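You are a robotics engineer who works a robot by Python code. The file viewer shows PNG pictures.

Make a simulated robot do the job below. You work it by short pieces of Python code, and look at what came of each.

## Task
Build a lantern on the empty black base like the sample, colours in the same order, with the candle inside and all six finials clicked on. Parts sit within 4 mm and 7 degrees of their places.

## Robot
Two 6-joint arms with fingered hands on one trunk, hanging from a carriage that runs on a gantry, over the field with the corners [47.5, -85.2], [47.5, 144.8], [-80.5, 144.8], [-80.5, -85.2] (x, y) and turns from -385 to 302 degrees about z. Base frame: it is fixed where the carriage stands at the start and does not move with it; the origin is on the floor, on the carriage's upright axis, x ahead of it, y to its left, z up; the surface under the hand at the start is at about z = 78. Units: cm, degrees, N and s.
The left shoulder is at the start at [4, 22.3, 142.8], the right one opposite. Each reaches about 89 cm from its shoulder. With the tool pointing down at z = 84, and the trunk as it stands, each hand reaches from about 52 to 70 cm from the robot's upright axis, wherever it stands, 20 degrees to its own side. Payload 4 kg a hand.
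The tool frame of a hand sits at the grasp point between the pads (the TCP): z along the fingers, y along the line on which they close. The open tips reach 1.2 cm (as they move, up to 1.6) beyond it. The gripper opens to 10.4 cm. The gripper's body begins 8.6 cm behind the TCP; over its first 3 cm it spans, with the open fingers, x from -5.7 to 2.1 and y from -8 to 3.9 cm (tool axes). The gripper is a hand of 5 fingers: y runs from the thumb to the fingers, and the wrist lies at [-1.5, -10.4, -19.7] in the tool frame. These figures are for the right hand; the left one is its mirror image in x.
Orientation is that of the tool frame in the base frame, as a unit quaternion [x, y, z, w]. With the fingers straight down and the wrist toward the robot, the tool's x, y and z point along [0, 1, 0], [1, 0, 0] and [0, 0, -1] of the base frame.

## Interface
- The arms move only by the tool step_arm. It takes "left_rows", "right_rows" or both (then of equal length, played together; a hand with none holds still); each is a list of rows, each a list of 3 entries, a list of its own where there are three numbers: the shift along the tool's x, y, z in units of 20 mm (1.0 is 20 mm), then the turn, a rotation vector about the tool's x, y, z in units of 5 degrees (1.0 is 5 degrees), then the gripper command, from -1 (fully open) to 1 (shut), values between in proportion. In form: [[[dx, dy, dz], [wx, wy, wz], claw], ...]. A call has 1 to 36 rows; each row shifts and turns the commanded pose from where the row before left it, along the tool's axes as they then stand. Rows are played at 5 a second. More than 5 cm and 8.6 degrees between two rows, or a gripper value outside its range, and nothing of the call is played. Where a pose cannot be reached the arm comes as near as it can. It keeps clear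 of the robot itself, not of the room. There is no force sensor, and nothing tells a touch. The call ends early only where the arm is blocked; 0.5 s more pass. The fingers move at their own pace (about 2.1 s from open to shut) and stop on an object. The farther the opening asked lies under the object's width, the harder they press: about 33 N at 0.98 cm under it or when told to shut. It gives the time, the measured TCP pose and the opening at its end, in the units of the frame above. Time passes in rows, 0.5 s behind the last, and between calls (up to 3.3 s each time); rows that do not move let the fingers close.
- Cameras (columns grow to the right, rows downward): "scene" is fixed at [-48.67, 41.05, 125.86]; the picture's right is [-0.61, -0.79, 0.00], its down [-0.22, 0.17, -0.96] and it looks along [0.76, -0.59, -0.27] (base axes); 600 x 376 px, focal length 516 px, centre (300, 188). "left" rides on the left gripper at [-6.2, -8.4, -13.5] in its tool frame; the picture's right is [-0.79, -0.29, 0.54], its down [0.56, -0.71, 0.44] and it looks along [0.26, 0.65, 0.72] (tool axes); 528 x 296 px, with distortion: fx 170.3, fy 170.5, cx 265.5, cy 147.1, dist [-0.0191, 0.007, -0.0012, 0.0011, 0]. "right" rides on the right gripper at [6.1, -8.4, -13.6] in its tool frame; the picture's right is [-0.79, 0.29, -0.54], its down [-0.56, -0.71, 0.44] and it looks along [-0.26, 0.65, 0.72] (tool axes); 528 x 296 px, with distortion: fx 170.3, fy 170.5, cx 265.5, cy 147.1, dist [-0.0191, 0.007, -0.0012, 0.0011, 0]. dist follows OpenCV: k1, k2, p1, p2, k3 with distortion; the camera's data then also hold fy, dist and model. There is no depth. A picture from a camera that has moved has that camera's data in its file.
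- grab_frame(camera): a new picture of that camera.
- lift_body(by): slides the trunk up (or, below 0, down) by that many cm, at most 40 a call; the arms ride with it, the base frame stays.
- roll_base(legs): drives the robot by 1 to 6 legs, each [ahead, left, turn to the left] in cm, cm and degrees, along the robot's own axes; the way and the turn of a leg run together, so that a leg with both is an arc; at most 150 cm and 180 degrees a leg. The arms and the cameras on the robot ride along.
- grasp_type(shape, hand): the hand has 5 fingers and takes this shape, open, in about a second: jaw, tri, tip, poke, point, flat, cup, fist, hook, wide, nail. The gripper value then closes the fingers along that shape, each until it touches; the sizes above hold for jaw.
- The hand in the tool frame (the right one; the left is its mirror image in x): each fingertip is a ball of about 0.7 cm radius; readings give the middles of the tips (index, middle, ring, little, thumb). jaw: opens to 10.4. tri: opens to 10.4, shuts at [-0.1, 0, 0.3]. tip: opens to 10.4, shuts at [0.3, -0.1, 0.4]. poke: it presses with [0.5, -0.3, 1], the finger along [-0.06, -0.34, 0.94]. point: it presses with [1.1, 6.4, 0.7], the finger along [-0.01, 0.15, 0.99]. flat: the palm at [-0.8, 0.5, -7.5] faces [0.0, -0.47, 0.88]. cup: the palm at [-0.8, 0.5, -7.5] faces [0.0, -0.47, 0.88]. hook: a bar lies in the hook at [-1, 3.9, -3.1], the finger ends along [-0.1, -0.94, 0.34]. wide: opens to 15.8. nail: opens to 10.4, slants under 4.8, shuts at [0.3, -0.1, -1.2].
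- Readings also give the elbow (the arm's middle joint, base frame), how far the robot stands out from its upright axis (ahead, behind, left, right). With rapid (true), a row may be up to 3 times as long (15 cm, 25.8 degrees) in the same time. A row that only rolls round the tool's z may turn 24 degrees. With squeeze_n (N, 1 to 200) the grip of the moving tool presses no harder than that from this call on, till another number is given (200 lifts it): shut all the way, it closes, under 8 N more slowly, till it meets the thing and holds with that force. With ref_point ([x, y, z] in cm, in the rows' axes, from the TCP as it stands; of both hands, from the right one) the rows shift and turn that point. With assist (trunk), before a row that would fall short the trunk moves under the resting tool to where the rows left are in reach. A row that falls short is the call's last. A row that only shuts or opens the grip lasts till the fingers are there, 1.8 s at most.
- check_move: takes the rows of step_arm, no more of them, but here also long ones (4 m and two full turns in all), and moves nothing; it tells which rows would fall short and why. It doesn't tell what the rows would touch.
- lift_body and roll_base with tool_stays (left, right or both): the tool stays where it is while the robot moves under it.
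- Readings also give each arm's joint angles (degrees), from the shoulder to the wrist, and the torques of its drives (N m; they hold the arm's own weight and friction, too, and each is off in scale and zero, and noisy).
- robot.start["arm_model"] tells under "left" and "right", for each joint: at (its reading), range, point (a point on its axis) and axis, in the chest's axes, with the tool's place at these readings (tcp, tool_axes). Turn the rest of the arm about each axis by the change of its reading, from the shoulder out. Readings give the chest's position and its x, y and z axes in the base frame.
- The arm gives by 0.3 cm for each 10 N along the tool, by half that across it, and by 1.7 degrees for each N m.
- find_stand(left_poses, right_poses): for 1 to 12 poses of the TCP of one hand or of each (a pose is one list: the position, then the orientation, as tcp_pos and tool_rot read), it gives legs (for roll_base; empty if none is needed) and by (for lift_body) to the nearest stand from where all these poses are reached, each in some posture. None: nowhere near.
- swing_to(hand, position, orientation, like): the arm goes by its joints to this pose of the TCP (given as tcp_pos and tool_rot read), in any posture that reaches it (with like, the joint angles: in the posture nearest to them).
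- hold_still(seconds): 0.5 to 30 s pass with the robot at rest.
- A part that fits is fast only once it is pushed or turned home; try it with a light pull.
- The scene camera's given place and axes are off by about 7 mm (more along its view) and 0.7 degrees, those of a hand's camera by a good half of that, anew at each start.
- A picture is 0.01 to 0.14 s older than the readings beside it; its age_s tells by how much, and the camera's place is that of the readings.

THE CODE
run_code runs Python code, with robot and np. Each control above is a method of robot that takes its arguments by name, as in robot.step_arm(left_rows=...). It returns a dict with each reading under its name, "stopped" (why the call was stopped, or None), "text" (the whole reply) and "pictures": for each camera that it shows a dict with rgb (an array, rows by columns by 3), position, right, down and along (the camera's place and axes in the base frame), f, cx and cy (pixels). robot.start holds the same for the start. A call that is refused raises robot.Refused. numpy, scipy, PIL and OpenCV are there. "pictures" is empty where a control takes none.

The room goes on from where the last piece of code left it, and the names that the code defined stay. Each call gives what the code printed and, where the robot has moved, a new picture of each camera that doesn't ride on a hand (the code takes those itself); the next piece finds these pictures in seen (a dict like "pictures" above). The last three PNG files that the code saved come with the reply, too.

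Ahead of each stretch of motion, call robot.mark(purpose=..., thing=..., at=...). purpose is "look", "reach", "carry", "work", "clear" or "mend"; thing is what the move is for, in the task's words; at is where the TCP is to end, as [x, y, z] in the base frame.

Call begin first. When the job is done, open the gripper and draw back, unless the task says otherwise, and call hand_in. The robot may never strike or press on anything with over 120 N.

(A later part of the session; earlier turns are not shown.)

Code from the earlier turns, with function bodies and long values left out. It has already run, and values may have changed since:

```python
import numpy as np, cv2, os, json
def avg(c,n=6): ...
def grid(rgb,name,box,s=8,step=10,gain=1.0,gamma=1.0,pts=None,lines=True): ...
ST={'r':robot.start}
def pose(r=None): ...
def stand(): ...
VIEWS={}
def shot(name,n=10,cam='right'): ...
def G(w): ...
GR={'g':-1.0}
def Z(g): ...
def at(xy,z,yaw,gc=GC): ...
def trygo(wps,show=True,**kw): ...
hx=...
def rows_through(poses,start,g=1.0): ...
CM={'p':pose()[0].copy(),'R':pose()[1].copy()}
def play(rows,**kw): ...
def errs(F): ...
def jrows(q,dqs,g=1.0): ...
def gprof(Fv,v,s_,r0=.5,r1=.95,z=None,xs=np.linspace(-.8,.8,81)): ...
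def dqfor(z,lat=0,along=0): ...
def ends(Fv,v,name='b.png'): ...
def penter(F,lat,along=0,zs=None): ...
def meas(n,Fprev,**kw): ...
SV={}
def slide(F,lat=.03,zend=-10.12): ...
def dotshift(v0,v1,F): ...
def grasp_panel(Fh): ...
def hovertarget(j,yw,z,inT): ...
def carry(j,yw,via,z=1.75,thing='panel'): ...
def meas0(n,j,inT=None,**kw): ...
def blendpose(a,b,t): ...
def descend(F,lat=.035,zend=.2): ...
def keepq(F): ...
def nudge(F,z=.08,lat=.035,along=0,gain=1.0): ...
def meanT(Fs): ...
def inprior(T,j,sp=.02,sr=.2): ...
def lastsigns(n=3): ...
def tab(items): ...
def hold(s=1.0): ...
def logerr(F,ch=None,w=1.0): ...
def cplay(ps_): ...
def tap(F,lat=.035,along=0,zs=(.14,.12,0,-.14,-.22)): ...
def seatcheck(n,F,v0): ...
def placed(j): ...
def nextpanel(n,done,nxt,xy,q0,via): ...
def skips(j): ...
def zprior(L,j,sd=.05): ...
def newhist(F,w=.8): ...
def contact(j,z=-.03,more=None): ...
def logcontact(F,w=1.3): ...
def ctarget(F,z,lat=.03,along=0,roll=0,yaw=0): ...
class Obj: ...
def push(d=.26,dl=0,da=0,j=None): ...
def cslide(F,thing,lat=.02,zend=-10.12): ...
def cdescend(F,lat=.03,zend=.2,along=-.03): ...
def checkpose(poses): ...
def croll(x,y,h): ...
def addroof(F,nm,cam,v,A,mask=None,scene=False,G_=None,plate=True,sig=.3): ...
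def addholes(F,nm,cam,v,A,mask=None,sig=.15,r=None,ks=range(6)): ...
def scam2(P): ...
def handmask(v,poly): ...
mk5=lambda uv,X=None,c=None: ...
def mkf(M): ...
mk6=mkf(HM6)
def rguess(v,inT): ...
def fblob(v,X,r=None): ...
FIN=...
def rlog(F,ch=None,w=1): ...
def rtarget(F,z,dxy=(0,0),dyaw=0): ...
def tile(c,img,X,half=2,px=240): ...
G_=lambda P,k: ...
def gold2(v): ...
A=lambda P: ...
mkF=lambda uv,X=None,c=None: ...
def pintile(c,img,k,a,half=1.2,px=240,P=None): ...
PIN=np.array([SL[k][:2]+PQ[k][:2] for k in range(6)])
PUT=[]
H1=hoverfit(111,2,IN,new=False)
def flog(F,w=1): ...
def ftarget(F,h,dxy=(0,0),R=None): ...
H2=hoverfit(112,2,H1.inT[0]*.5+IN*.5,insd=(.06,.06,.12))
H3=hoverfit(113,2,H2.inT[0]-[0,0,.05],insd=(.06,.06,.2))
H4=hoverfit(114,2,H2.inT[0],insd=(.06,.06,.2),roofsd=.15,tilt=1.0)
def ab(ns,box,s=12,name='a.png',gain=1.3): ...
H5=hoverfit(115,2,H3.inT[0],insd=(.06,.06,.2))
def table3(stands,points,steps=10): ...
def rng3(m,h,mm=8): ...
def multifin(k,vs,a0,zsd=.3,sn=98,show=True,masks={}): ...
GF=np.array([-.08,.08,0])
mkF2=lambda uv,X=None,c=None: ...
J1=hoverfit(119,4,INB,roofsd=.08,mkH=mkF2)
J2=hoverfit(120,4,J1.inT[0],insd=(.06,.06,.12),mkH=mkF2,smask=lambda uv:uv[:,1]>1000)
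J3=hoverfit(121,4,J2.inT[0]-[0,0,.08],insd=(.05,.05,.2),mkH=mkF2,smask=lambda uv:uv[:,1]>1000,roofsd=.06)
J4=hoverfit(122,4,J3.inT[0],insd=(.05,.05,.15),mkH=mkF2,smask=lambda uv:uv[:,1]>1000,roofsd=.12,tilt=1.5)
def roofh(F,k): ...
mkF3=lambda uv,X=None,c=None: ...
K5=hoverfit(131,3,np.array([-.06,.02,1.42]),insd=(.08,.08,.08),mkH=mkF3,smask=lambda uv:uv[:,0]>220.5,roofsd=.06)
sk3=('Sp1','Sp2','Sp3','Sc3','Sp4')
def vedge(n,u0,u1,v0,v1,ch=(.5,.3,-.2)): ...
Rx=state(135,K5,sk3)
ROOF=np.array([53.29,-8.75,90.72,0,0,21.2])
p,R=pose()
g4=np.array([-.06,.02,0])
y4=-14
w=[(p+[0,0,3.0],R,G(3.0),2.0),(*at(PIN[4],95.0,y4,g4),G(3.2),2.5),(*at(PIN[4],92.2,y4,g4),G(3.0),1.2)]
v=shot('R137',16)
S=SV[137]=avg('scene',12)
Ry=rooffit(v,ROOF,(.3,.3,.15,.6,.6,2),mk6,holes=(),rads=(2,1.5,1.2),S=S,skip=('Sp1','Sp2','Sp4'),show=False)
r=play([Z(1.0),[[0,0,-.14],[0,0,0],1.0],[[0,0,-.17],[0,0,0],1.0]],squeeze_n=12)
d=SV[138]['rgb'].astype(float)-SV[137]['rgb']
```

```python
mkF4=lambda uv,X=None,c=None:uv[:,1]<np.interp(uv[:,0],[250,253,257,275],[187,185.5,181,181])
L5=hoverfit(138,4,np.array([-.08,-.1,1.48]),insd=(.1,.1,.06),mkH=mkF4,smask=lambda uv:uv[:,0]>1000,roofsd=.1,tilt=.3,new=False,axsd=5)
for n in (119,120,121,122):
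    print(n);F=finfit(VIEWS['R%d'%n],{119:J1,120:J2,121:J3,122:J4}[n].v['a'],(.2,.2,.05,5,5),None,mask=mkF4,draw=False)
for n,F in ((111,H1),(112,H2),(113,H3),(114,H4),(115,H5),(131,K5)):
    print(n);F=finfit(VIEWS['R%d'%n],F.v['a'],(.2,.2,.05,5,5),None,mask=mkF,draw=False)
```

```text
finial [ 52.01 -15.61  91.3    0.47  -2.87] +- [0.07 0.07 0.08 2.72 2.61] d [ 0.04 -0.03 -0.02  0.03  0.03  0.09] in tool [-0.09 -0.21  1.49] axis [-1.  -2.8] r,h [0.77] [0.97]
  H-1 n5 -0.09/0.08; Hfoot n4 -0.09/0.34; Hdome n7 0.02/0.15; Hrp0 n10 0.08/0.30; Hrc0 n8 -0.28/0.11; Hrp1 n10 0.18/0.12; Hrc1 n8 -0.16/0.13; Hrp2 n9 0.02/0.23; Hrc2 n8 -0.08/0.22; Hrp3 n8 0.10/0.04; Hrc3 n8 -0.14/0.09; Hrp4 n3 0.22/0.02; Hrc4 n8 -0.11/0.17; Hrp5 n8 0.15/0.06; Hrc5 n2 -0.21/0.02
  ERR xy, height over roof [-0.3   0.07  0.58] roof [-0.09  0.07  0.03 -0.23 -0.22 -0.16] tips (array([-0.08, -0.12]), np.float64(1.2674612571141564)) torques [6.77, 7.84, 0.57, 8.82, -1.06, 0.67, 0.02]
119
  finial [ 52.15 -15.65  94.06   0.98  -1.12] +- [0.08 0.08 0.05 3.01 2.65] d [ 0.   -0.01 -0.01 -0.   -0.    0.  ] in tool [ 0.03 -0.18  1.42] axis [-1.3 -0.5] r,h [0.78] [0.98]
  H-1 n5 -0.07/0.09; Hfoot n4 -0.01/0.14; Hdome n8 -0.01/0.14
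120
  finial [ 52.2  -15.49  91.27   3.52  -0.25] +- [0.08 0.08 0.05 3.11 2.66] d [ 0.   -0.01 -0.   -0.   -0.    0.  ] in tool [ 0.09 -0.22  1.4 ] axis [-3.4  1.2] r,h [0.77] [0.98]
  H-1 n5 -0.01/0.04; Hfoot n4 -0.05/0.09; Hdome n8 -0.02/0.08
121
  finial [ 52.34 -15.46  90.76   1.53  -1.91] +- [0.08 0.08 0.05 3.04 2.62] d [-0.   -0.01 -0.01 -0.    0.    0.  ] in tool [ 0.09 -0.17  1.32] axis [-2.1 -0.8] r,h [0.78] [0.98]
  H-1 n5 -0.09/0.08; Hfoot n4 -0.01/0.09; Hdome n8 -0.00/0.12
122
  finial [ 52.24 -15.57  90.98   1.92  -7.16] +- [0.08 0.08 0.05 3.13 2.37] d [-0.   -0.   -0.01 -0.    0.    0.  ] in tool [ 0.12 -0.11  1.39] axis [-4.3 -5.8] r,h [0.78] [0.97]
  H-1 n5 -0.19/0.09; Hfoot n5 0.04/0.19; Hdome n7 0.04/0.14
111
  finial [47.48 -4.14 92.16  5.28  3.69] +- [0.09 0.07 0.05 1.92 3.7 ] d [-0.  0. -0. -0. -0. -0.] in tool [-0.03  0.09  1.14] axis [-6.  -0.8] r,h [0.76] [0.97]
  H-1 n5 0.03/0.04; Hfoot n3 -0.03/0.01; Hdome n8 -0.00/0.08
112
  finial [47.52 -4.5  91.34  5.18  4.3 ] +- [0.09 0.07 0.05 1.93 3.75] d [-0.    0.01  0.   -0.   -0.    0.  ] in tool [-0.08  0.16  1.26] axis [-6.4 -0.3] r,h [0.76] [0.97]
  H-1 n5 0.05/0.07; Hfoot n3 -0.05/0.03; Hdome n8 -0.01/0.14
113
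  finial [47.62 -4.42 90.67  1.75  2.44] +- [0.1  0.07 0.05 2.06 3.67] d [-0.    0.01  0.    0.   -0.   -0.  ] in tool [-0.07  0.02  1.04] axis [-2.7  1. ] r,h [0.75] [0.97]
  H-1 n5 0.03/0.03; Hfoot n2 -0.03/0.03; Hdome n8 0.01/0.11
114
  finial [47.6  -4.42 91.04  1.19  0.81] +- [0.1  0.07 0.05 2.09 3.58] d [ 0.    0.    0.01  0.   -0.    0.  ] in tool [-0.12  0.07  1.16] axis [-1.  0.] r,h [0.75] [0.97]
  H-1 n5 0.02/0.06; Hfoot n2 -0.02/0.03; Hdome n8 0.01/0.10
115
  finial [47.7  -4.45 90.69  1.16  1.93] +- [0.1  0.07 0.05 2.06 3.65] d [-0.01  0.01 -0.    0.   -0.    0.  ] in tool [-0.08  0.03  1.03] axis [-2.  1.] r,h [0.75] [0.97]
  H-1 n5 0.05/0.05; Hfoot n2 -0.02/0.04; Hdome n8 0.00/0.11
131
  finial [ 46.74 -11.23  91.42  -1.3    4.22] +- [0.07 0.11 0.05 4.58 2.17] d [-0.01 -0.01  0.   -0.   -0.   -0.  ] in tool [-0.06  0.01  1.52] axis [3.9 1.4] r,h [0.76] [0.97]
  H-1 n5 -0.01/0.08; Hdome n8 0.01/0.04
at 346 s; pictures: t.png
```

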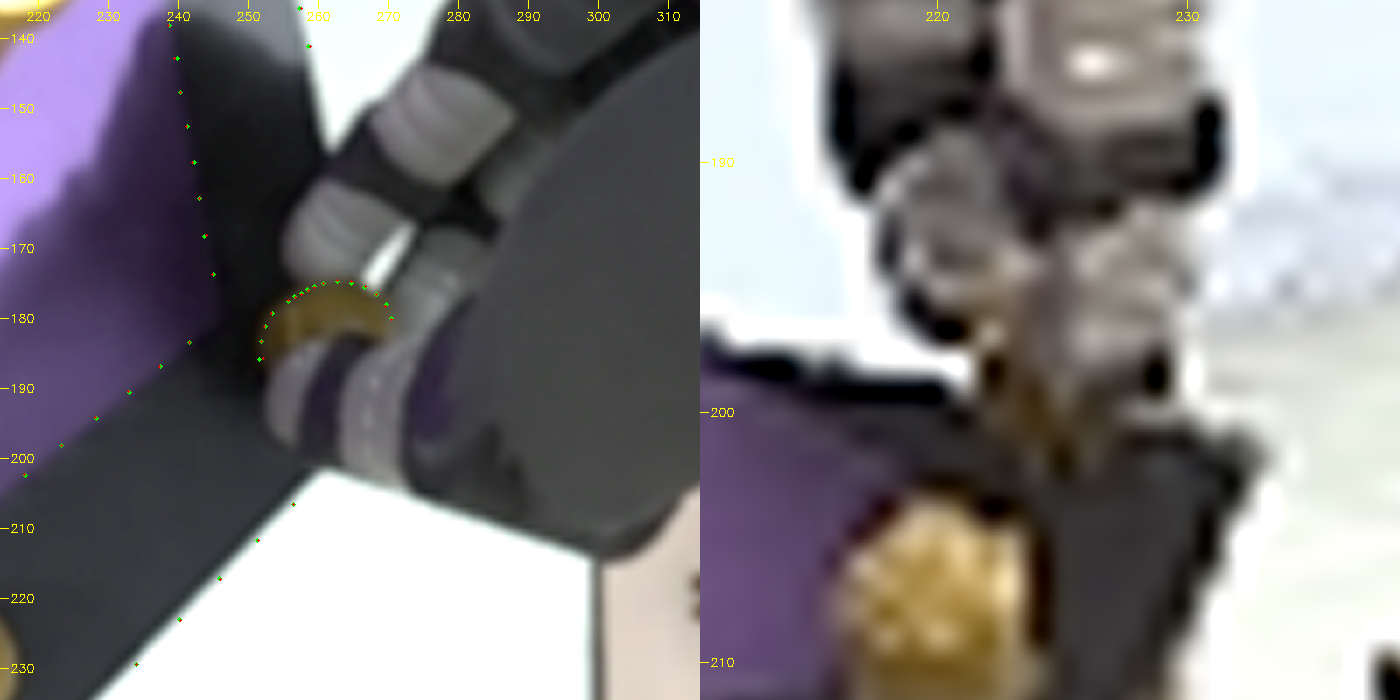

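```python
L5.inT=(np.array([-.08,-.16,1.48]),L5.inT[1]);L5.v['a'][:3]=L5.c['tp']+L5.c['tR']@L5.inT[0]
PIN[4]=[52.23,-15.65];FH=[];flog(L5);FH.append((FH[0][0]+[.02,-.08,.03],.7))
press(L5,give=(.22,.22),depth=.6);sk4=('Sp1','Sp2','Sp3','Sp4')
Rx=state(139,L5,sk4)
grid(VIEWS['R139']['rgb'],'b.png',(225,140,305,220),9,gain=1.8,gamma=.75,lines=False)
```

```text
finial - chain [ 0.04 -0.29  0.02]
t 347.3 pos [ 52.5  -15.75  92.21] yaw -14.06 ztilt [0.11 0.23] w 0.42 q [ -1.  14.   0.  96. -12. -68.  47.] stand [-8.5, 0.27, 27.7] 142.73  
    chain err [ 0.28 -0.33  0.64] [0.29 0.04 0.5 ]  call err [ 0.26 -0.11  0.6 ] [-0.02 -0.16  0.16]
[[0.57, 0.92, 0.61], [-1.06, 0.69, 0.36], [-2.71, -0.38, -6.57], [-4.29, -0.69, -7.07], [-0.14, -1.28, 0.33]] [3.55, 6.38, 0.64, 4.14, -0.23, -0.33, -0.05]
  roof [53.4  -8.77 90.71 -0.05  0.09 21.62] in tool [ 6.96 -0.88  1.48] axis [0.3  0.18]
  hole [ 52.38 -15.68  90.72] finial [ 52.38 -15.77  90.68]
at 347 s; pictures: scene, b.png
```

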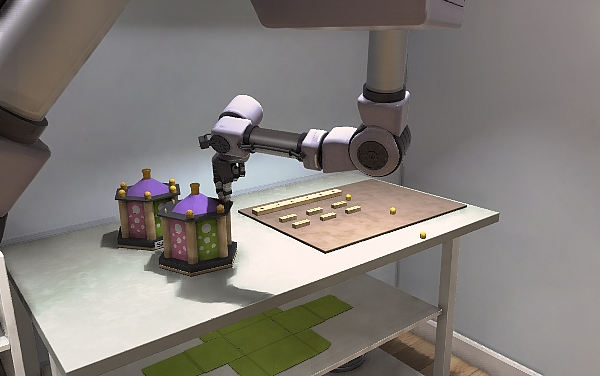

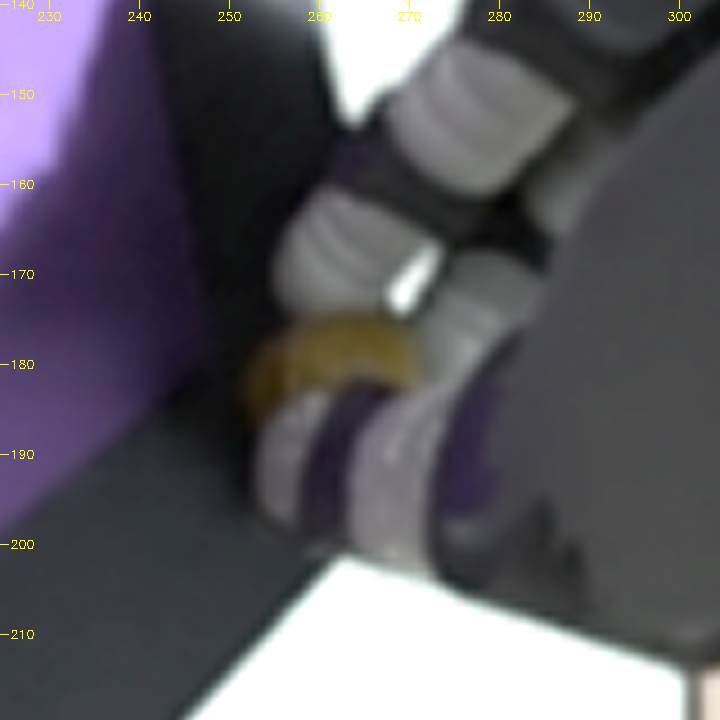

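```python
pull(L5,give=(.3,.1),h=.42);Rx=state(140,L5,sk4)
def dif(a,b,name='b.png',box=(150,175,240,280),s=8):
    d=SV[a]['rgb'].astype(float)-SV[b]['rgb'];grid(np.clip(128+d*1.5,0,255).astype(np.uint8),name,box,s,lines=False)
dif(140,137);ab([137,140],(214,232,240,262),s=24);print([rW(Rx.v['a'],hx(6.984,k)[None])[0][2].round(2) for k in range(6)])
```

```text
t 348.5 pos [ 52.37 -15.67  92.5 ] yaw -14.13 ztilt [-0.05  0.25] w 0.42 q [ -1.  14.   0.  97. -12. -69.  47.] stand [-8.5, 0.27, 27.7] 142.72  
    chain err [ 0.02 -0.39 -0.09] [0.31 0.2  0.43]  call err [-0.26 -0.05 -0.73] [ 0.02  0.16 -0.07]
[[0.59, 0.9, 0.4], [-0.99, 0.58, 0.38], [-2.71, -0.38, -6.57], [-4.29, -0.69, -7.07], [-0.05, -1.29, 0.25]] [7.06, 7.83, 0.84, 9.81, -1.35, 0.76, -0.03]
  roof [53.31 -8.7  90.88 -1.12 -0.7  21.06] in tool [ 6.98 -0.81  1.7 ] axis [ 1.07 -1.15]
  hole [ 52.22 -15.6   91.  ] finial [ 52.22 -15.71  91.07]
[np.float64(90.91), np.float64(90.75), np.float64(90.72), np.float64(90.85), np.float64(91.0), np.float64(91.03)]
at 349 s; pictures: scene, b.png, a.png
```

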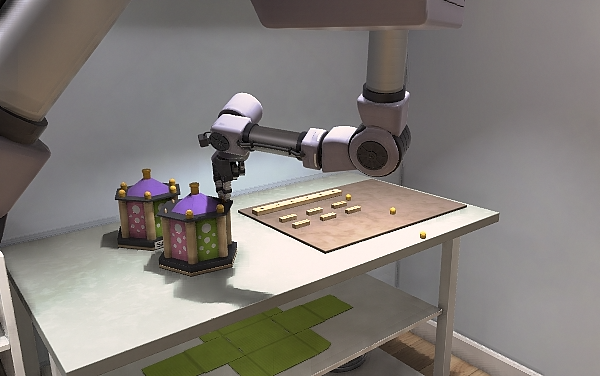

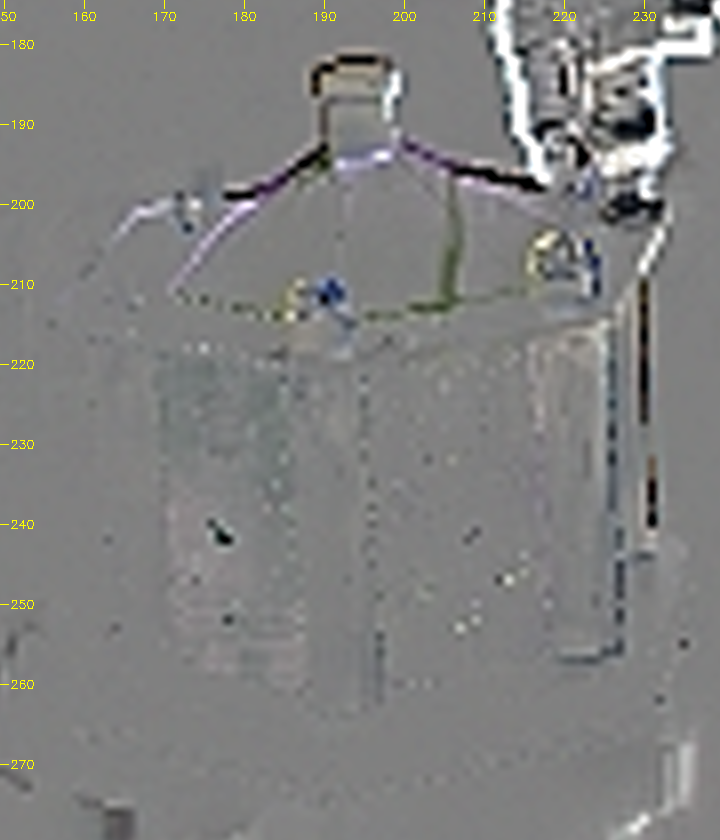

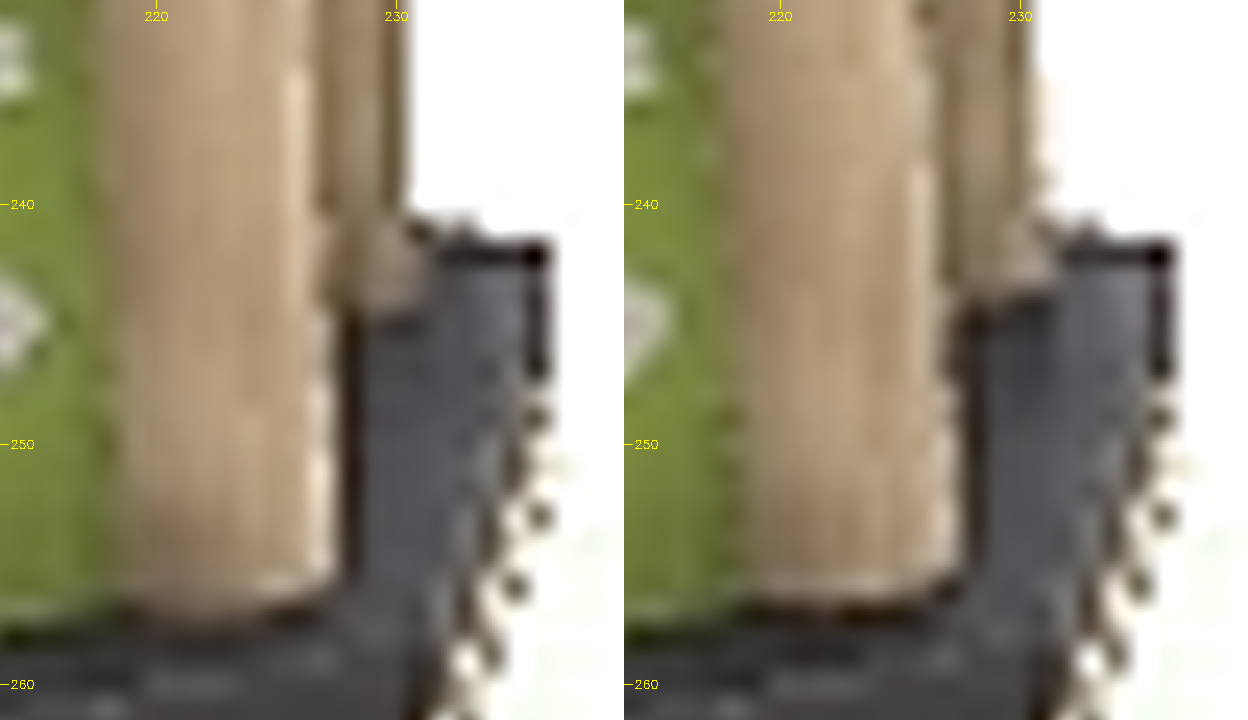

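```python
robot.mark(purpose='work',thing='finial',at=list(map(float,ftarget(L5,0)[0])))
c0=(CM['p'].copy(),CM['R'].copy())
play(rows_through([ftarget(L5,h,(-.05,.03)) for h in (.2,0,-.12,-.15)],c0)+[Z(G(2.8))]);PUT.append(4)
v=shot('R141',16);SV[141]=avg('scene',12)
Ry=rooffit(v,ROOF,(.3,.3,.15,.6,.6,2),mk6,holes=(),rads=(2,1.5,1.2),S=SV[141],skip=sk4,show=False)
Q4=finfit(v,(*PIN[4],90.74,0,0),(.2,.2,.04,1,1),None,rads=(3,2,1.5),draw=False)
w=gofin('E',[(46,-29,94.5,-35),(36,-46,90,-58)],-68,142,zh=1.6);look(w)
grid(v['rgb'],'a.png',(150,90,310,260),6,gain=1.5,gamma=.75,lines=False)
```

```text
t 350.9 pos [ 52.28 -15.55  92.14] yaw -14.13 ztilt [-0.05  0.25] w 2.87 q [ -1.  14.   0.  96. -12. -68.  47.] stand [-8.5, 0.27, 27.7] 142.73  
    chain err [-0.02 -0.3   0.12] [0.31 0.2  0.43]  call err [-0.04  0.09  0.21] [0. 0. 0.]
  roof [53.33 -8.67 90.73 -0.1   0.04 21.5 ] in tool [ 6.96 -0.71  1.36] axis [ 0.22 -0.17]
  finial [ 52.22 -15.55  90.74  -0.55   0.16] +- [0.07 0.08 0.04 0.9  0.88] d [ 0.   -0.01  0.01  0.01 -0.    0.  ] in tool [-0.03 -0.07  1.32] axis [ 0.8 -0.1] r,h [0.77] [0.96]
  H-1 n5 -0.00/0.18; H1 n5 -0.02/0.07; Hfoot n8 0.05/0.07; Hdome n12 -0.02/0.15
21
[[ 52 -16  92 -14  -1  14  96 -12 -68  47  37]
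 [ 52 -16  93 -14   0  15  97 -11 -69  47  38]
 [ 52 -16  94 -14   0  15 100 -10 -72  47  38]
 [ 52 -16  95 -16  -1  17 102 -10 -75  48  40]
 [ 51 -19  95 -20  -5  20 104  -9 -76  54  39]
 [ 49 -23  95 -25 -10  25 107  -8 -77  62  37]
 [ 47 -26  95 -31 -16  30 109  -6 -77  72  35]
 [ 46 -30  94 -36 -22  36 110  -3 -77  81  34]
 [ 44 -33  93 -40 -28  41 110  -2 -75  91  34]
 [ 42 -36  93 -45 -35  47 110   0 -72 101  31]
 [ 40 -39  92 -49 -42  52 109   2 -69 111  24]
 [ 38 -43  91 -54 -49  57 107   3 -66 121  17]
 [ 36 -46  90 -58 -55  60 105   4 -62 130  11]
 [ 34 -49  89 -60 -59  61 101   4 -57 135   7]
 [ 33 -52  88 -63 -61  60  96   3 -52 138   5]
 [ 31 -56  86 -65 -61  58  91   3 -48 139   5]
 [ 29 -58  85 -67 -60  56  86   3 -44 138   6]
 [ 29 -59  84 -68 -56  52  81   2 -42 134  10]
 [ 29 -59  82 -68 -51  48  77   1 -41 129  15]
 [ 29 -59  81 -68 -48  46  74   0 -41 127  18]
 [ 29 -59  80 -68 -46  44  72  -1 -40 125  20]
 [ 29 -59  80 -68 -45  43  70  -1 -39 125  21]] min margin 5 at row 15, max joint step 10
every row is in reach
at 351 s; pictures: scene, a.png
```

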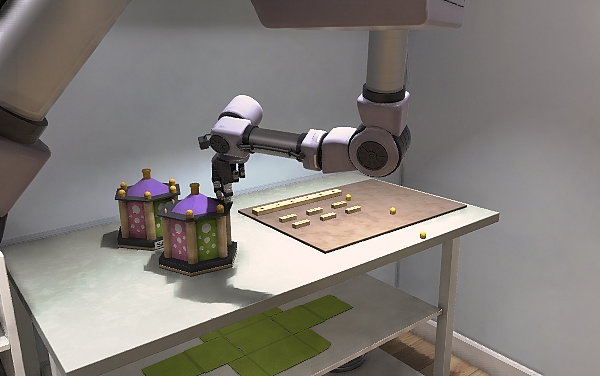

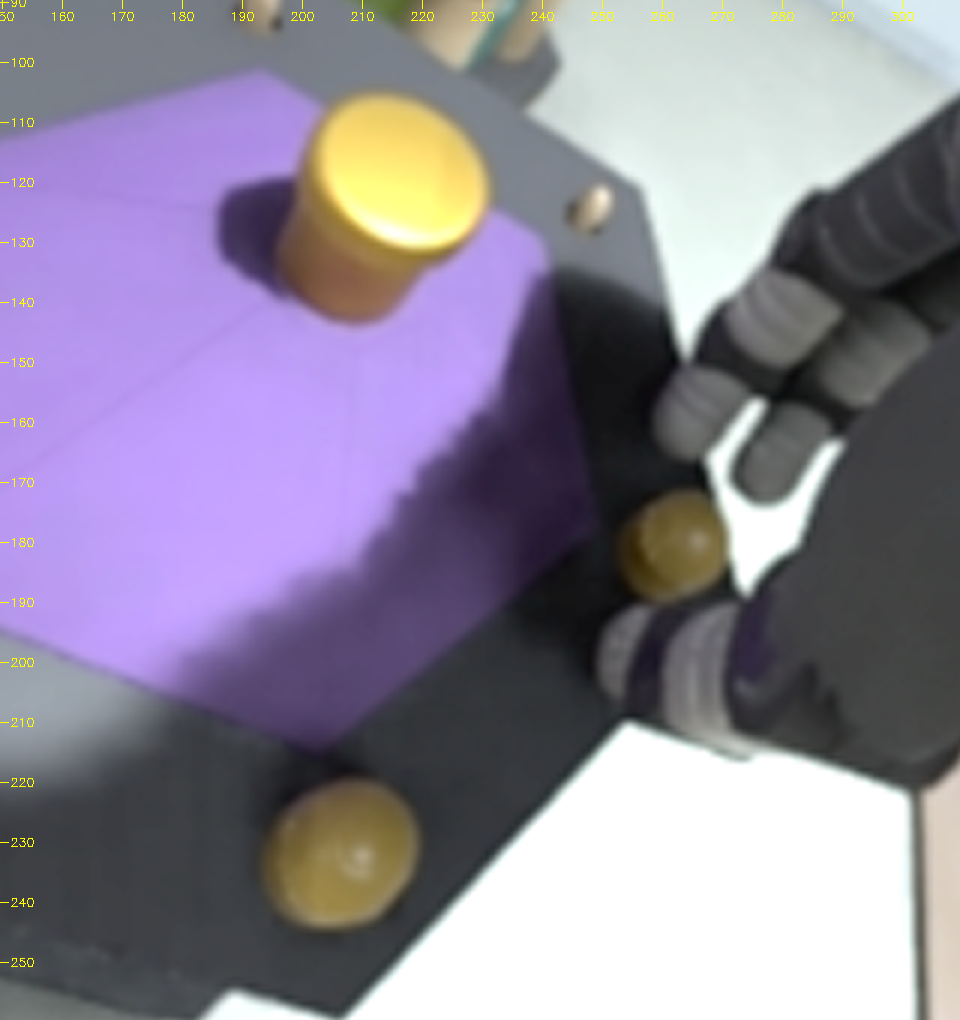

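```python
print(ST['r']['t'],pose()[0],stand(),PUT,GR)
p,R=pose();X=FIN['E'];xy=np.array(X[:2]);yb=-70
w=[(p+[0,0,3.3],R,G(3.0),2.0),(*at((47,-28),93.5,-33),G(3.6)),(*at((38,-45),86.5,-58),G(4.2)),(*at(xy,X[2]+5.2,yb,GF),G(4.4)),(*at(xy,X[2]+3.5,yb,GF),G(4.4),2.0),(*at(xy,X[2]+1.55,yb,GF),G(4.2),1.0)]
look(w)
```

```text
350.9 [ 52.28 -15.55  92.14] (-8.5, 0.27, 27.7, 142.73) [2, 3, 4] {'g': 0.46153846153846156}
20
[[ 52 -16  92 -14  -1  14  96 -12 -68  47  37]
 [ 52 -16  93 -14   0  15  97 -11 -70  47  38]
 [ 52 -16  94 -14   0  16 100 -10 -73  47  39]
 [ 52 -17  95 -16  -2  17 102 -10 -74  49  40]
 [ 50 -20  95 -21  -6  21 104  -9 -75  56  40]
 [ 49 -23  94 -26 -11  26 105  -8 -75  64  39]
 [ 47 -27  94 -32 -16  31 106  -6 -75  73  38]
 [ 46 -30  92 -37 -21  35 106  -5 -74  82  38]
 [ 44 -34  91 -41 -26  38 105  -3 -72  90  39]
 [ 42 -37  90 -46 -31  41 103  -2 -69  98  35]
 [ 41 -40  88 -51 -35  44 101  -1 -67 105  31]
 [ 39 -44  87 -56 -38  46  98   0 -64 111  28]
 [ 37 -47  86 -60 -43  48  95   1 -61 117  23]
 [ 35 -50  85 -62 -47  50  92   2 -56 123  19]
 [ 33 -53  85 -65 -50  51  89   2 -52 127  16]
 [ 31 -56  84 -68 -53  51  85   3 -48 131  13]
 [ 29 -58  83 -69 -53  51  81   3 -45 132  13]
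 [ 29 -59  82 -70 -50  48  77   2 -43 130  16]
 [ 29 -59  81 -70 -48  46  75   1 -42 127  18]
 [ 29 -59  80 -70 -45  44  72   0 -41 126  21]
 [ 29 -59  80 -70 -44  43  71   0 -41 125  22]] min margin 13 at row 16, max joint step 9
every row is in reach
at 351 s; pictures: scene
```

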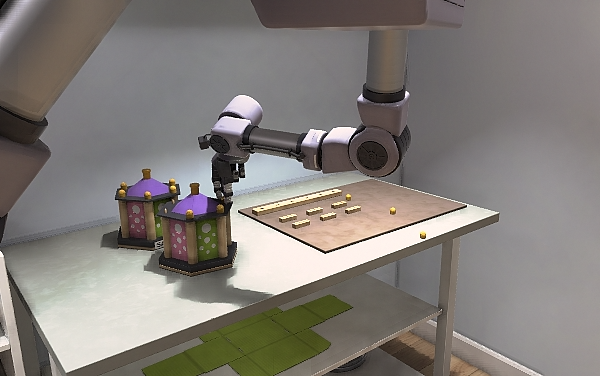

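```python
robot.mark(purpose='reach',thing='finial',at=[28.85,-59.25,79.5])
trygo(w)
v=shot('R142',16);S=SV[142]=avg('scene',12);print(ST['r']['right_fingertips'],ST['r']['right_joint torques'])
FE1=finfit(v,(*FIN['E'],0,0),(.3,.3,.04,.01,.01),None,rads=(4,2.5,1.5,1.2))
grid(S['rgb'],'b.png',(110,160,245,280),8,gain=1.1,gamma=.8,lines=False)
```

```text
min margin 13 at row 16, max joint step 9
t 355.4 pos [ 28.85 -59.24  79.85] yaw -70.19 ztilt [ 0.1  -0.56] w 4.19 q [-44.  43.   0.  71.  -1. -42. 126.] stand [-8.5, 0.27, 27.7] 142.73  
    chain err [ 0.19 -0.45  0.2 ] [-0.26  0.11  0.24]  call err [-0.07 -0.04  0.23] [-0.56 -0.1  -0.19]
   rows 20 err [-0.07 -0.04  0.23] [-0.56 -0.1  -0.19]
[[0.86, 2.82, 0.42], [-0.97, 2.81, 0.35], [-2.61, -0.75, -5.61], [-4.15, -0.87, -6.13], [-0.07, -2.95, 0.33]] [-4.17, 14.39, 0.57, 1.41, -0.55, -0.67, 0.09]
  finial [ 28.81 -59.29  78.06  -0.     0.  ] +- [0.07 0.09 0.04 0.01 0.01] d [ 0.   -0.    0.02  0.   -0.01  0.  ] in tool [-0.1  -0.04  1.78] axis [-0.1  0.5] r,h [0.75] [0.95]
  H-1 n5 -0.08/0.04; H1 n5 -0.08/0.09; Hfoot n8 0.04/0.12; Hdome n12 0.09/0.14
at 355 s; pictures: scene, t.png, b.png
```

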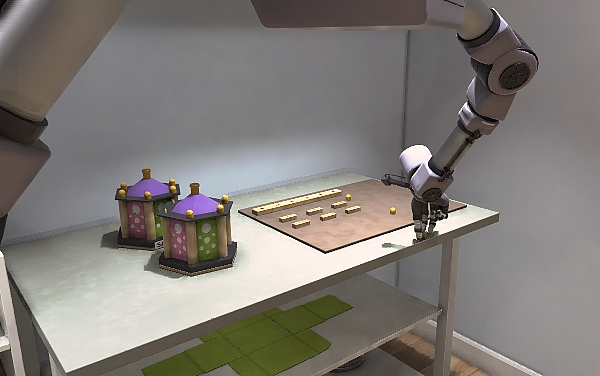

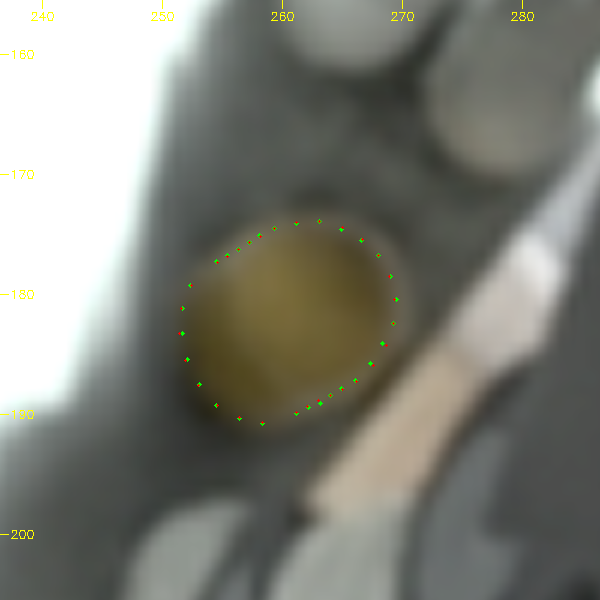

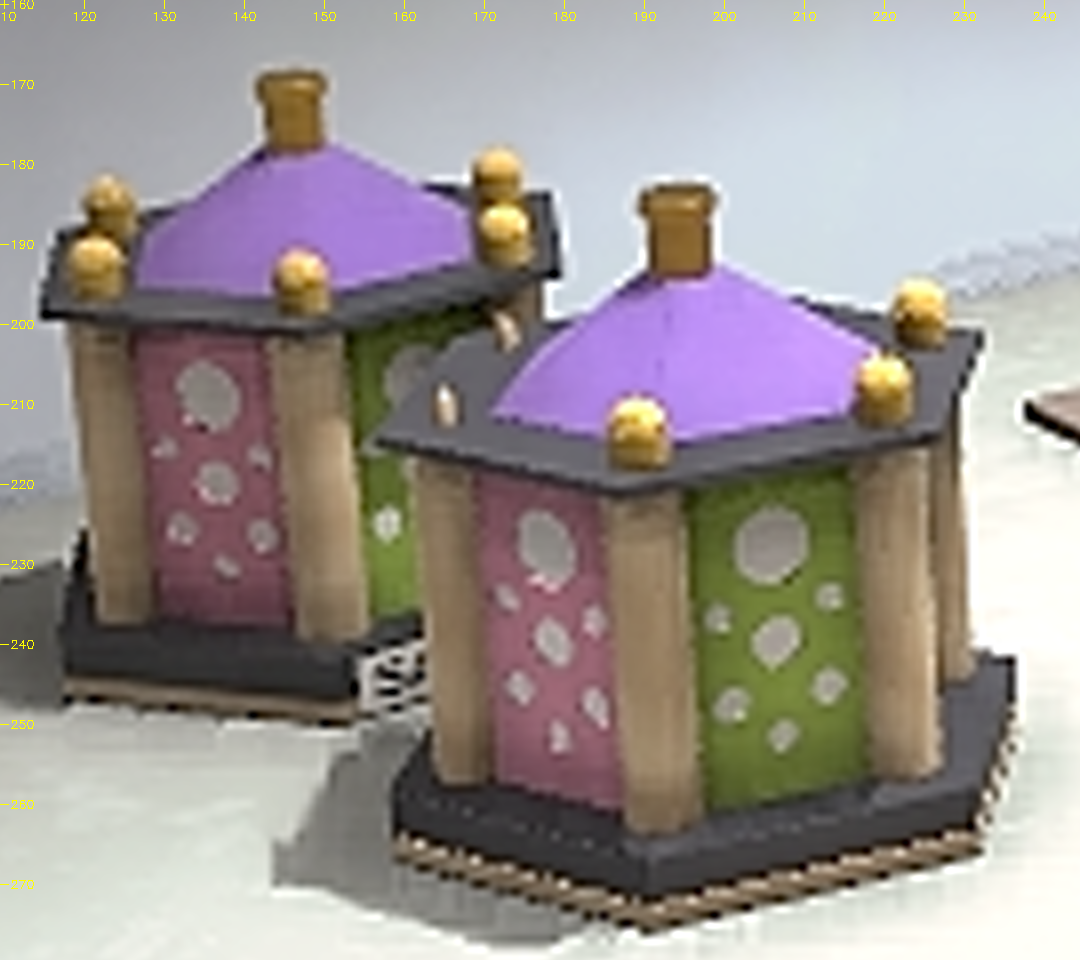

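```python
d=FE1.inT[0]-[-.02,0,1.48]
play([[(d/2).tolist(),[0,0,0],G(2.5)]])
v=shot('R143',16);FE2=finfit(v,(*FIN['E'],0,0),(.3,.3,.04,.01,.01),None,rads=(3,2,1.5,1.2));print(ST['r']['right_fingertips'])
```

```text
t 356.8 pos [ 28.82 -59.34  79.52] yaw -70.19 ztilt [ 0.1  -0.56] w 2.27 q [-44.  43.   0.  71.  -1. -41. 126.] stand [-8.5, 0.27, 27.7] 142.73  
    chain err [ 0.25 -0.55  0.16] [-0.26  0.11  0.24]  call err [ 0.06 -0.1  -0.03] [0. 0. 0.]
  finial [ 28.88 -59.26  78.06  -0.    -0.  ] +- [0.07 0.09 0.04 0.01 0.01] d [-0.   -0.    0.03  0.01  0.01 -0.  ] in tool [ 0.09 -0.14  1.48] axis [-0.1  0.5] r,h [0.73] [0.95]
  H-1 n5 0.02/0.10; H1 n5 0.27/0.63; Hfoot n7 0.23/0.57; Hdome n12 -0.03/0.21
[[0.67, 1.84, 0.46], [-1.02, 1.9, 0.39], [-2.57, -0.73, -5.57], [-4.18, -1.03, -6.16], [-0.05, -1.87, 0.28]]
at 357 s; pictures: scene, t.png
```

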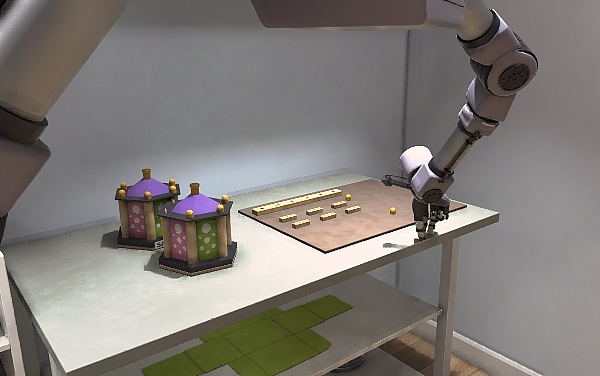

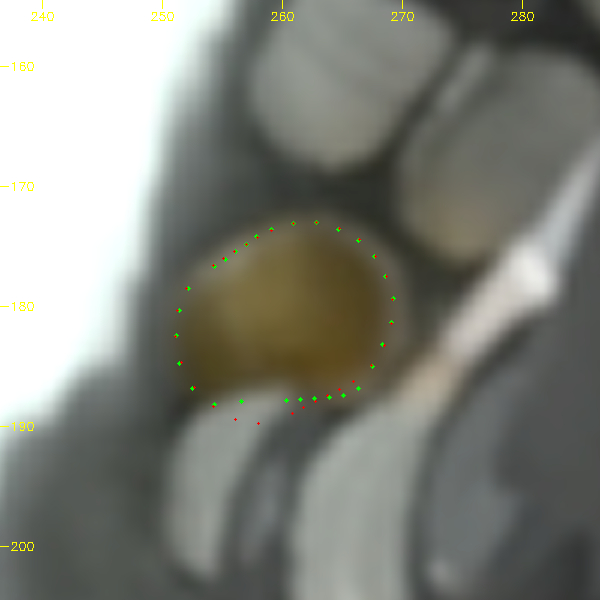

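```python
d=FE2.inT[0]-[-.01,-.05,1.40]
r=play([[(d/2).tolist(),[0,0,0],G(2.2)],Z(1.0)],squeeze_n=12);print('  tips',tipcentre(),r['right_fingertips'],r['right_joint torques'])
v=shot('R144',16);SV[144]=avg('scene',6)
FE3=finfit(v,FE2.v['a'],(.2,.2,.03,1.5,1.5),None,mask=mkF3)
ROOF=np.array([53.3,-8.70,90.73,0,0,21.4]);PIN[0]=[59.68,-6.12]
INE=FE3.inT[0].copy()
w=topin(0,INE,[(37,-46,86.5,-67),(50,-25,96,-63),(58,-12,98.5,-62)],-62);look(w,blend=1.5);print(checkpose([at(PIN[0],91.4,-62)]))
```

```text
t 358.0 pos [ 28.84 -59.24  79.59] yaw -70.19 ztilt [ 0.1  -0.56] w 0.58 q [-44.  43.   0.  70.  -1. -41. 125.] stand [-8.5, 0.27, 27.7] 142.73  
    chain err [ 0.21 -0.57  0.31] [-0.26  0.11  0.24]  call err [-0.04 -0.02  0.15] [0. 0. 0.]
  tips (array([-0.22, -0.21]), np.float64(1.3129049860516622)) [[0.61, 0.81, 0.55], [-1.1, 0.76, 0.44], [-2.58, -0.74, -5.59], [-4.23, -0.84, -6.29], [-0.12, -1.52, 0.33]] [-4.69, 15.06, 0.62, 1.26, -0.39, -0.66, 0.08]
  finial [ 28.68 -59.    78.06  -0.44  -0.96] +- [0.07 0.09 0.03 1.48 1.28] d [ 0.02 -0.03  0.01  0.    0.   -0.  ] in tool [-0.05 -0.32  1.42] axis [-0.8 -0.3] r,h [0.77] [0.97]
  H-1 n5 -0.09/0.06; Hdome n5 0.01/0.33
22
[[ 29 -59  80 -70 -44  43  70  -1 -41 125  22]
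 [ 29 -59  80 -70 -45  44  72   0 -42 126  21]
 [ 29 -59  82 -70 -49  47  77   1 -44 129  17]
 [ 30 -57  83 -70 -50  49  81   2 -47 129  16]
 [ 32 -54  84 -69 -49  49  86   3 -53 128  17]
 [ 34 -51  85 -68 -46  49  91   4 -59 125  20]
 [ 36 -48  86 -67 -42  48  94   4 -65 122  24]
 [ 38 -45  87 -67 -37  45  97   3 -71 118  29]
 [ 40 -41  89 -66 -32  43 100   2 -77 114  34]
 [ 42 -38  90 -66 -26  39 101   0 -83 109  32]
 [ 44 -35  91 -65 -19  35 101  -3 -88 103  27]
 [ 46 -32  93 -64 -13  31 101  -7 -92  98  23]
 [ 48 -29  94 -64  -6  26  99 -11 -95  93  20]
 [ 50 -26  96 -63   0  22  97 -16 -97  89  18]
 [ 52 -23  96 -63   6  17  93 -20 -98  86  17]
 [ 54 -19  97 -63  12  13  88 -25 -98  84  17]
 [ 56 -16  98 -62  18   9  82 -29 -97  83  18]
 [ 57 -13  98 -62  23   6  76 -32 -96  83  19]
 [ 58 -11  98 -62  27   4  70 -34 -95  85  20]
 [ 59  -9  97 -62  29   2  65 -35 -92  87  23]
 [ 60  -7  97 -62  31   0  60 -37 -91  89  23]
 [ 60  -6  96 -62  32   0  57 -37 -89  90  23]
 [ 60  -6  96 -62  32   0  56 -37 -89  91  23]] min margin 16 at row 3, max joint step 7
every row is in reach
every row is in reach
at 358 s; pictures: scene, t.png
```

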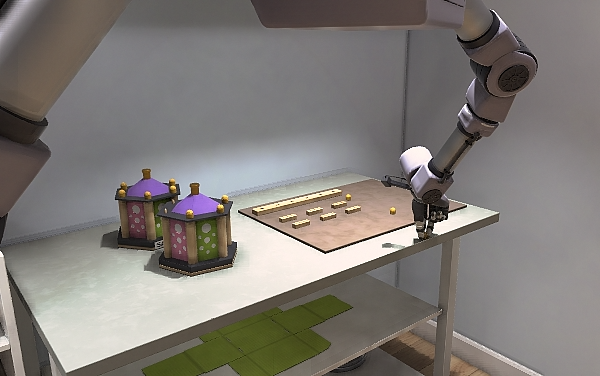

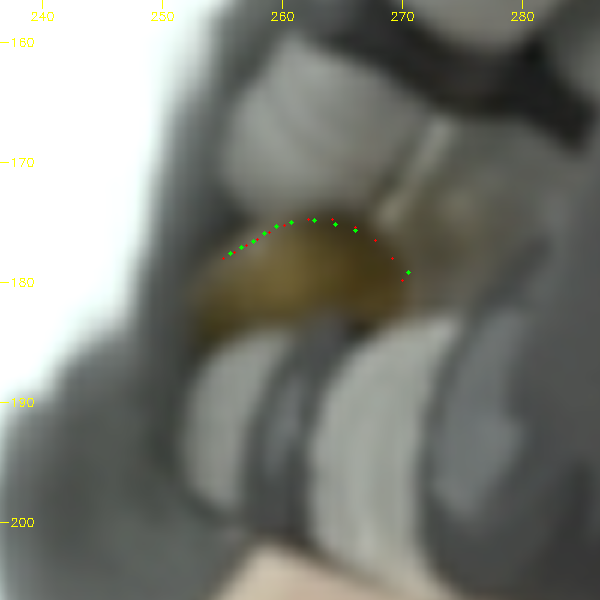

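```python
INE=np.array([-.1,-.26,1.45])
w=topin(0,INE,[(37,-46,86.5,-67),(50,-25,96,-63),(58.5,-12,98.3,-62)],-62)
robot.mark(purpose='carry',thing='finial',at=[float(PIN[0][0]),float(PIN[0][1]),92.2])
trygo(w,blend=1.5);print(ST['r']['right_fingertips'])
M1=hoverfit(145,0,INE,insd=(.08,.08,.07),roofsd=.08,mkH=mkF4,smask=lambda uv:uv[:,1]>1000)
pins(M1,(0,5,1))
grid(VIEWS['R145']['rgb'],'b.png',(170,120,380,280),5.5,gain=1.5,gamma=.75,lines=False)
```

```text
min margin 16 at row 3, max joint step 7
t 362.9 pos [60.18 -6.16 95.69] yaw -61.87 ztilt [-0.28  0.64] w 0.59 q [ 33.  -0.   0.  56. -37. -89.  91.] stand [-8.5, 0.27, 27.7] 142.73  
    chain err [ 0.3  -0.23  0.13] [0.38 0.38 0.37]  call err [0.29 0.14 0.11] [0.64 0.28 0.13]
   rows 22 err [0.29 0.14 0.11] [0.64 0.28 0.13]
[[0.6, 0.9, 0.44], [-1.1, 0.76, 0.44], [-2.65, -0.47, -6.56], [-4.29, -0.75, -7.13], [-0.01, -1.31, 0.31]]
  finial [59.95 -6.06 94.26  0.71 -1.21] +- [0.06 0.07 0.08 2.5  1.66] d [-0.04 -0.01  0.   -0.02 -0.02 -0.02] in tool [-0.08 -0.22  1.43] axis [-1.3 -0.5] r,h [0.77] [0.97]
  H-1 n5 -0.11/0.03; Hfoot n3 0.02/0.04; Hdome n7 0.04/0.15; Hrp0 n5 -0.03/0.18; Hrc0 n8 -0.12/0.22; Hrp1 n4 0.21/0.21; Hrc1 n8 0.01/0.12; Hrp2 n7 0.11/0.05; Hrc2 n8 -0.15/0.05; Hrp3 n2 0.13/0.05; Hrp5 n3 -0.06/0.07
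  ERR xy, height over roof [0.27 0.06 3.53] roof [ 0.05  0.01 -0.01  0.01  0.02  0.02] tips (array([-0.18, -0.08]), np.float64(1.245890723418413)) torques [14.15, 1.25, 0.65, 9.13, -1.1, 0.03, -0.01]
  pin - hole [(0, [-0.17, 0.01]), (5, [-0.14, 0.06]), (1, [-0.33, 0.0])]
at 363 s; pictures: scene, t.png, a.png, b.png
```

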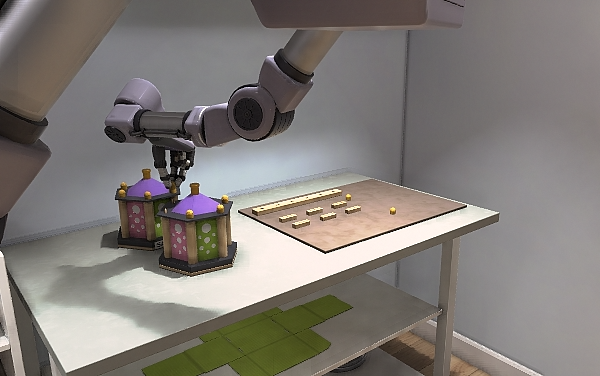

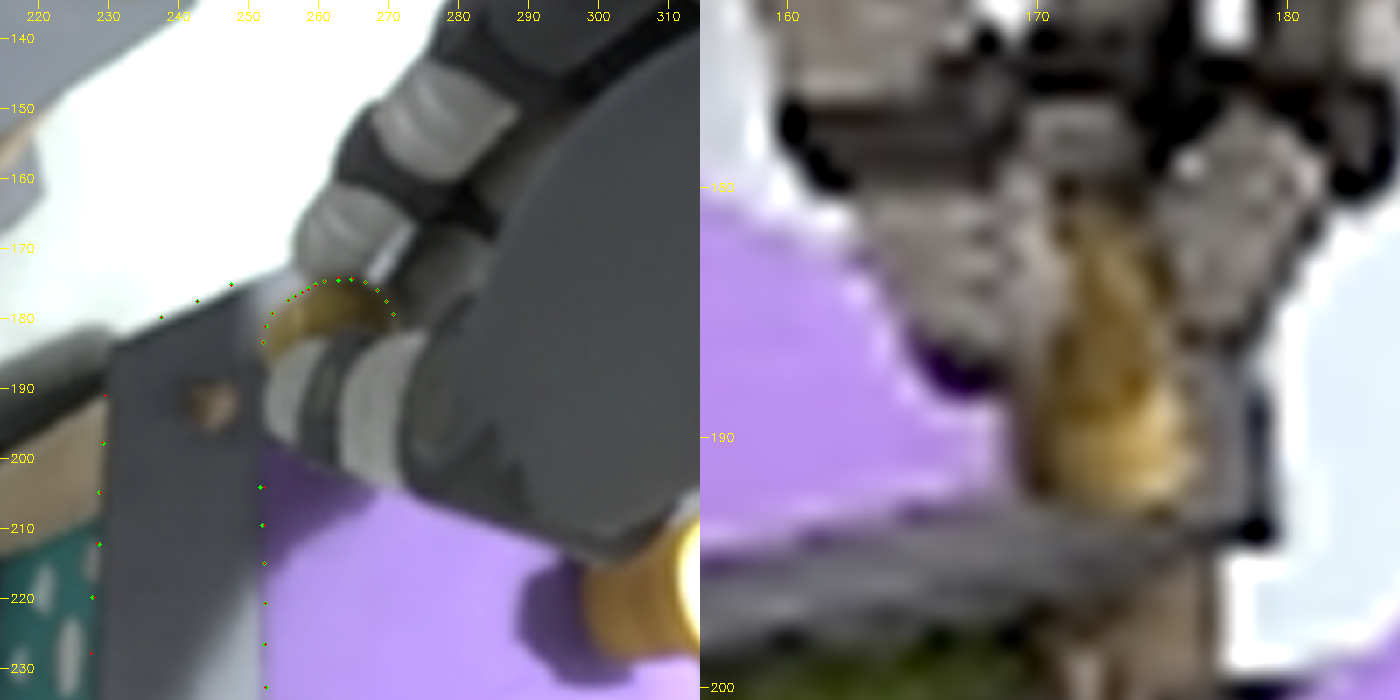

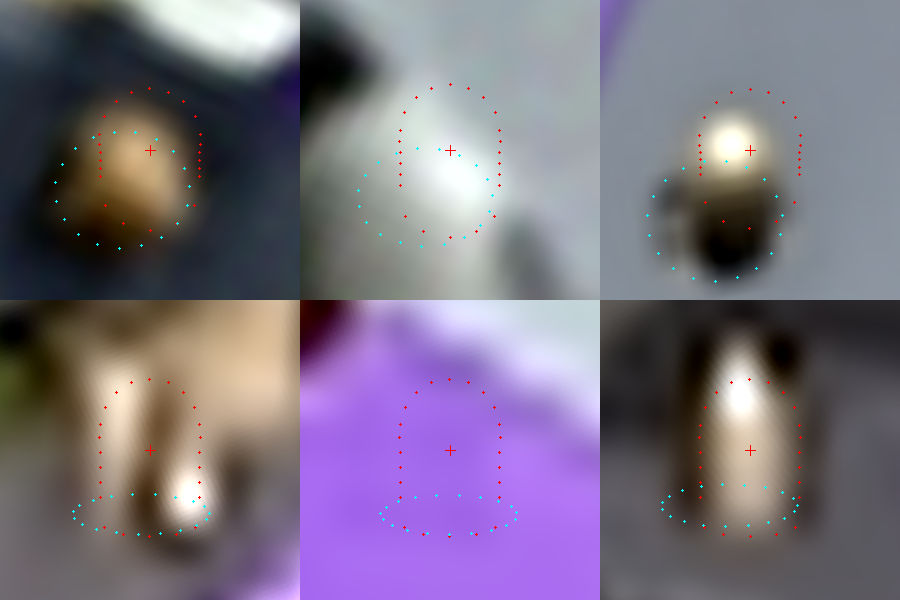

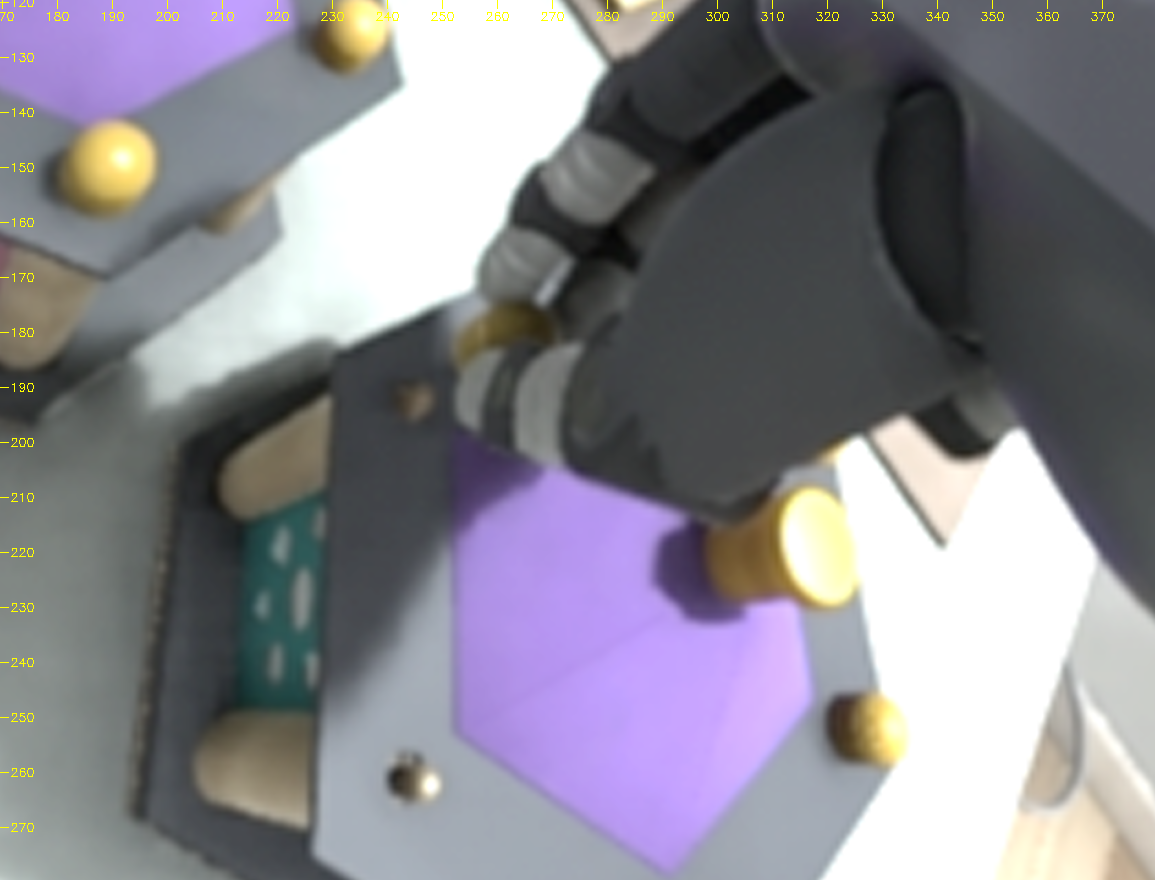

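```python
PIN[0]=[59.78,-6.02];ROOF=np.array([53.34,-8.69,90.72,0,0,21.42])
FH=[];flog(M1);FH.append((FH[0][0]+[-.12,-.08,0],.6))
cplay([ftarget(M1,h) for h in (3.1,2.4,1.8,1.45,1.35)])
M2=hoverfit(146,0,M1.inT[0],insd=(.06,.06,.07),roofsd=.02,mkH=mkF4,smask=lambda uv:uv[:,1]>1000);flog(M2,2)
```

```text
finial - chain [ 0.24 -0.29  0.13]
t 364.0 pos [59.78 -6.14 93.53] yaw -61.87 ztilt [-0.28  0.64] w 0.59 q [ 32.  -0.   0.  53. -37. -86.  93.] stand [-8.5, 0.27, 27.7] 142.73  
    chain err [ 0.03 -0.28  0.16] [0.38 0.38 0.37]  call err [-0.26 -0.07  0.02] [0. 0. 0.]
  finial [59.7  -6.   92.1  -0.93 -3.45] +- [0.04 0.05 0.07 2.46 1.73] d [-0.02 -0.05  0.04 -0.02 -0.    0.  ] in tool [-0.02 -0.2   1.44] axis [-2.5 -3.1] r,h [0.77] [0.97]
  H-1 n5 -0.18/0.12; Hfoot n4 -0.03/0.28; Hdome n6 0.07/0.19; Hrp0 n10 -0.17/0.41; Hrc0 n7 -0.09/0.31; Hrp1 n4 0.22/0.47; Hrc1 n8 0.01/0.06; Hrp2 n6 0.23/0.06; Hrc2 n8 -0.21/0.13; Hrp3 n2 0.10/0.13; Hrp5 n2 0.06/0.08
  ERR xy, height over roof [-0.08  0.02  1.38] roof [ 0.    0.   -0.    0.01  0.02  0.02] tips (array([-0.18, -0.08]), np.float64(1.245890723418413)) torques [14.69, 1.9, 0.37, 8.36, -1.17, 0.09, 0.08]
  finial - chain [ 0.05 -0.32  0.17]
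at 364 s; pictures: scene, t.png
```

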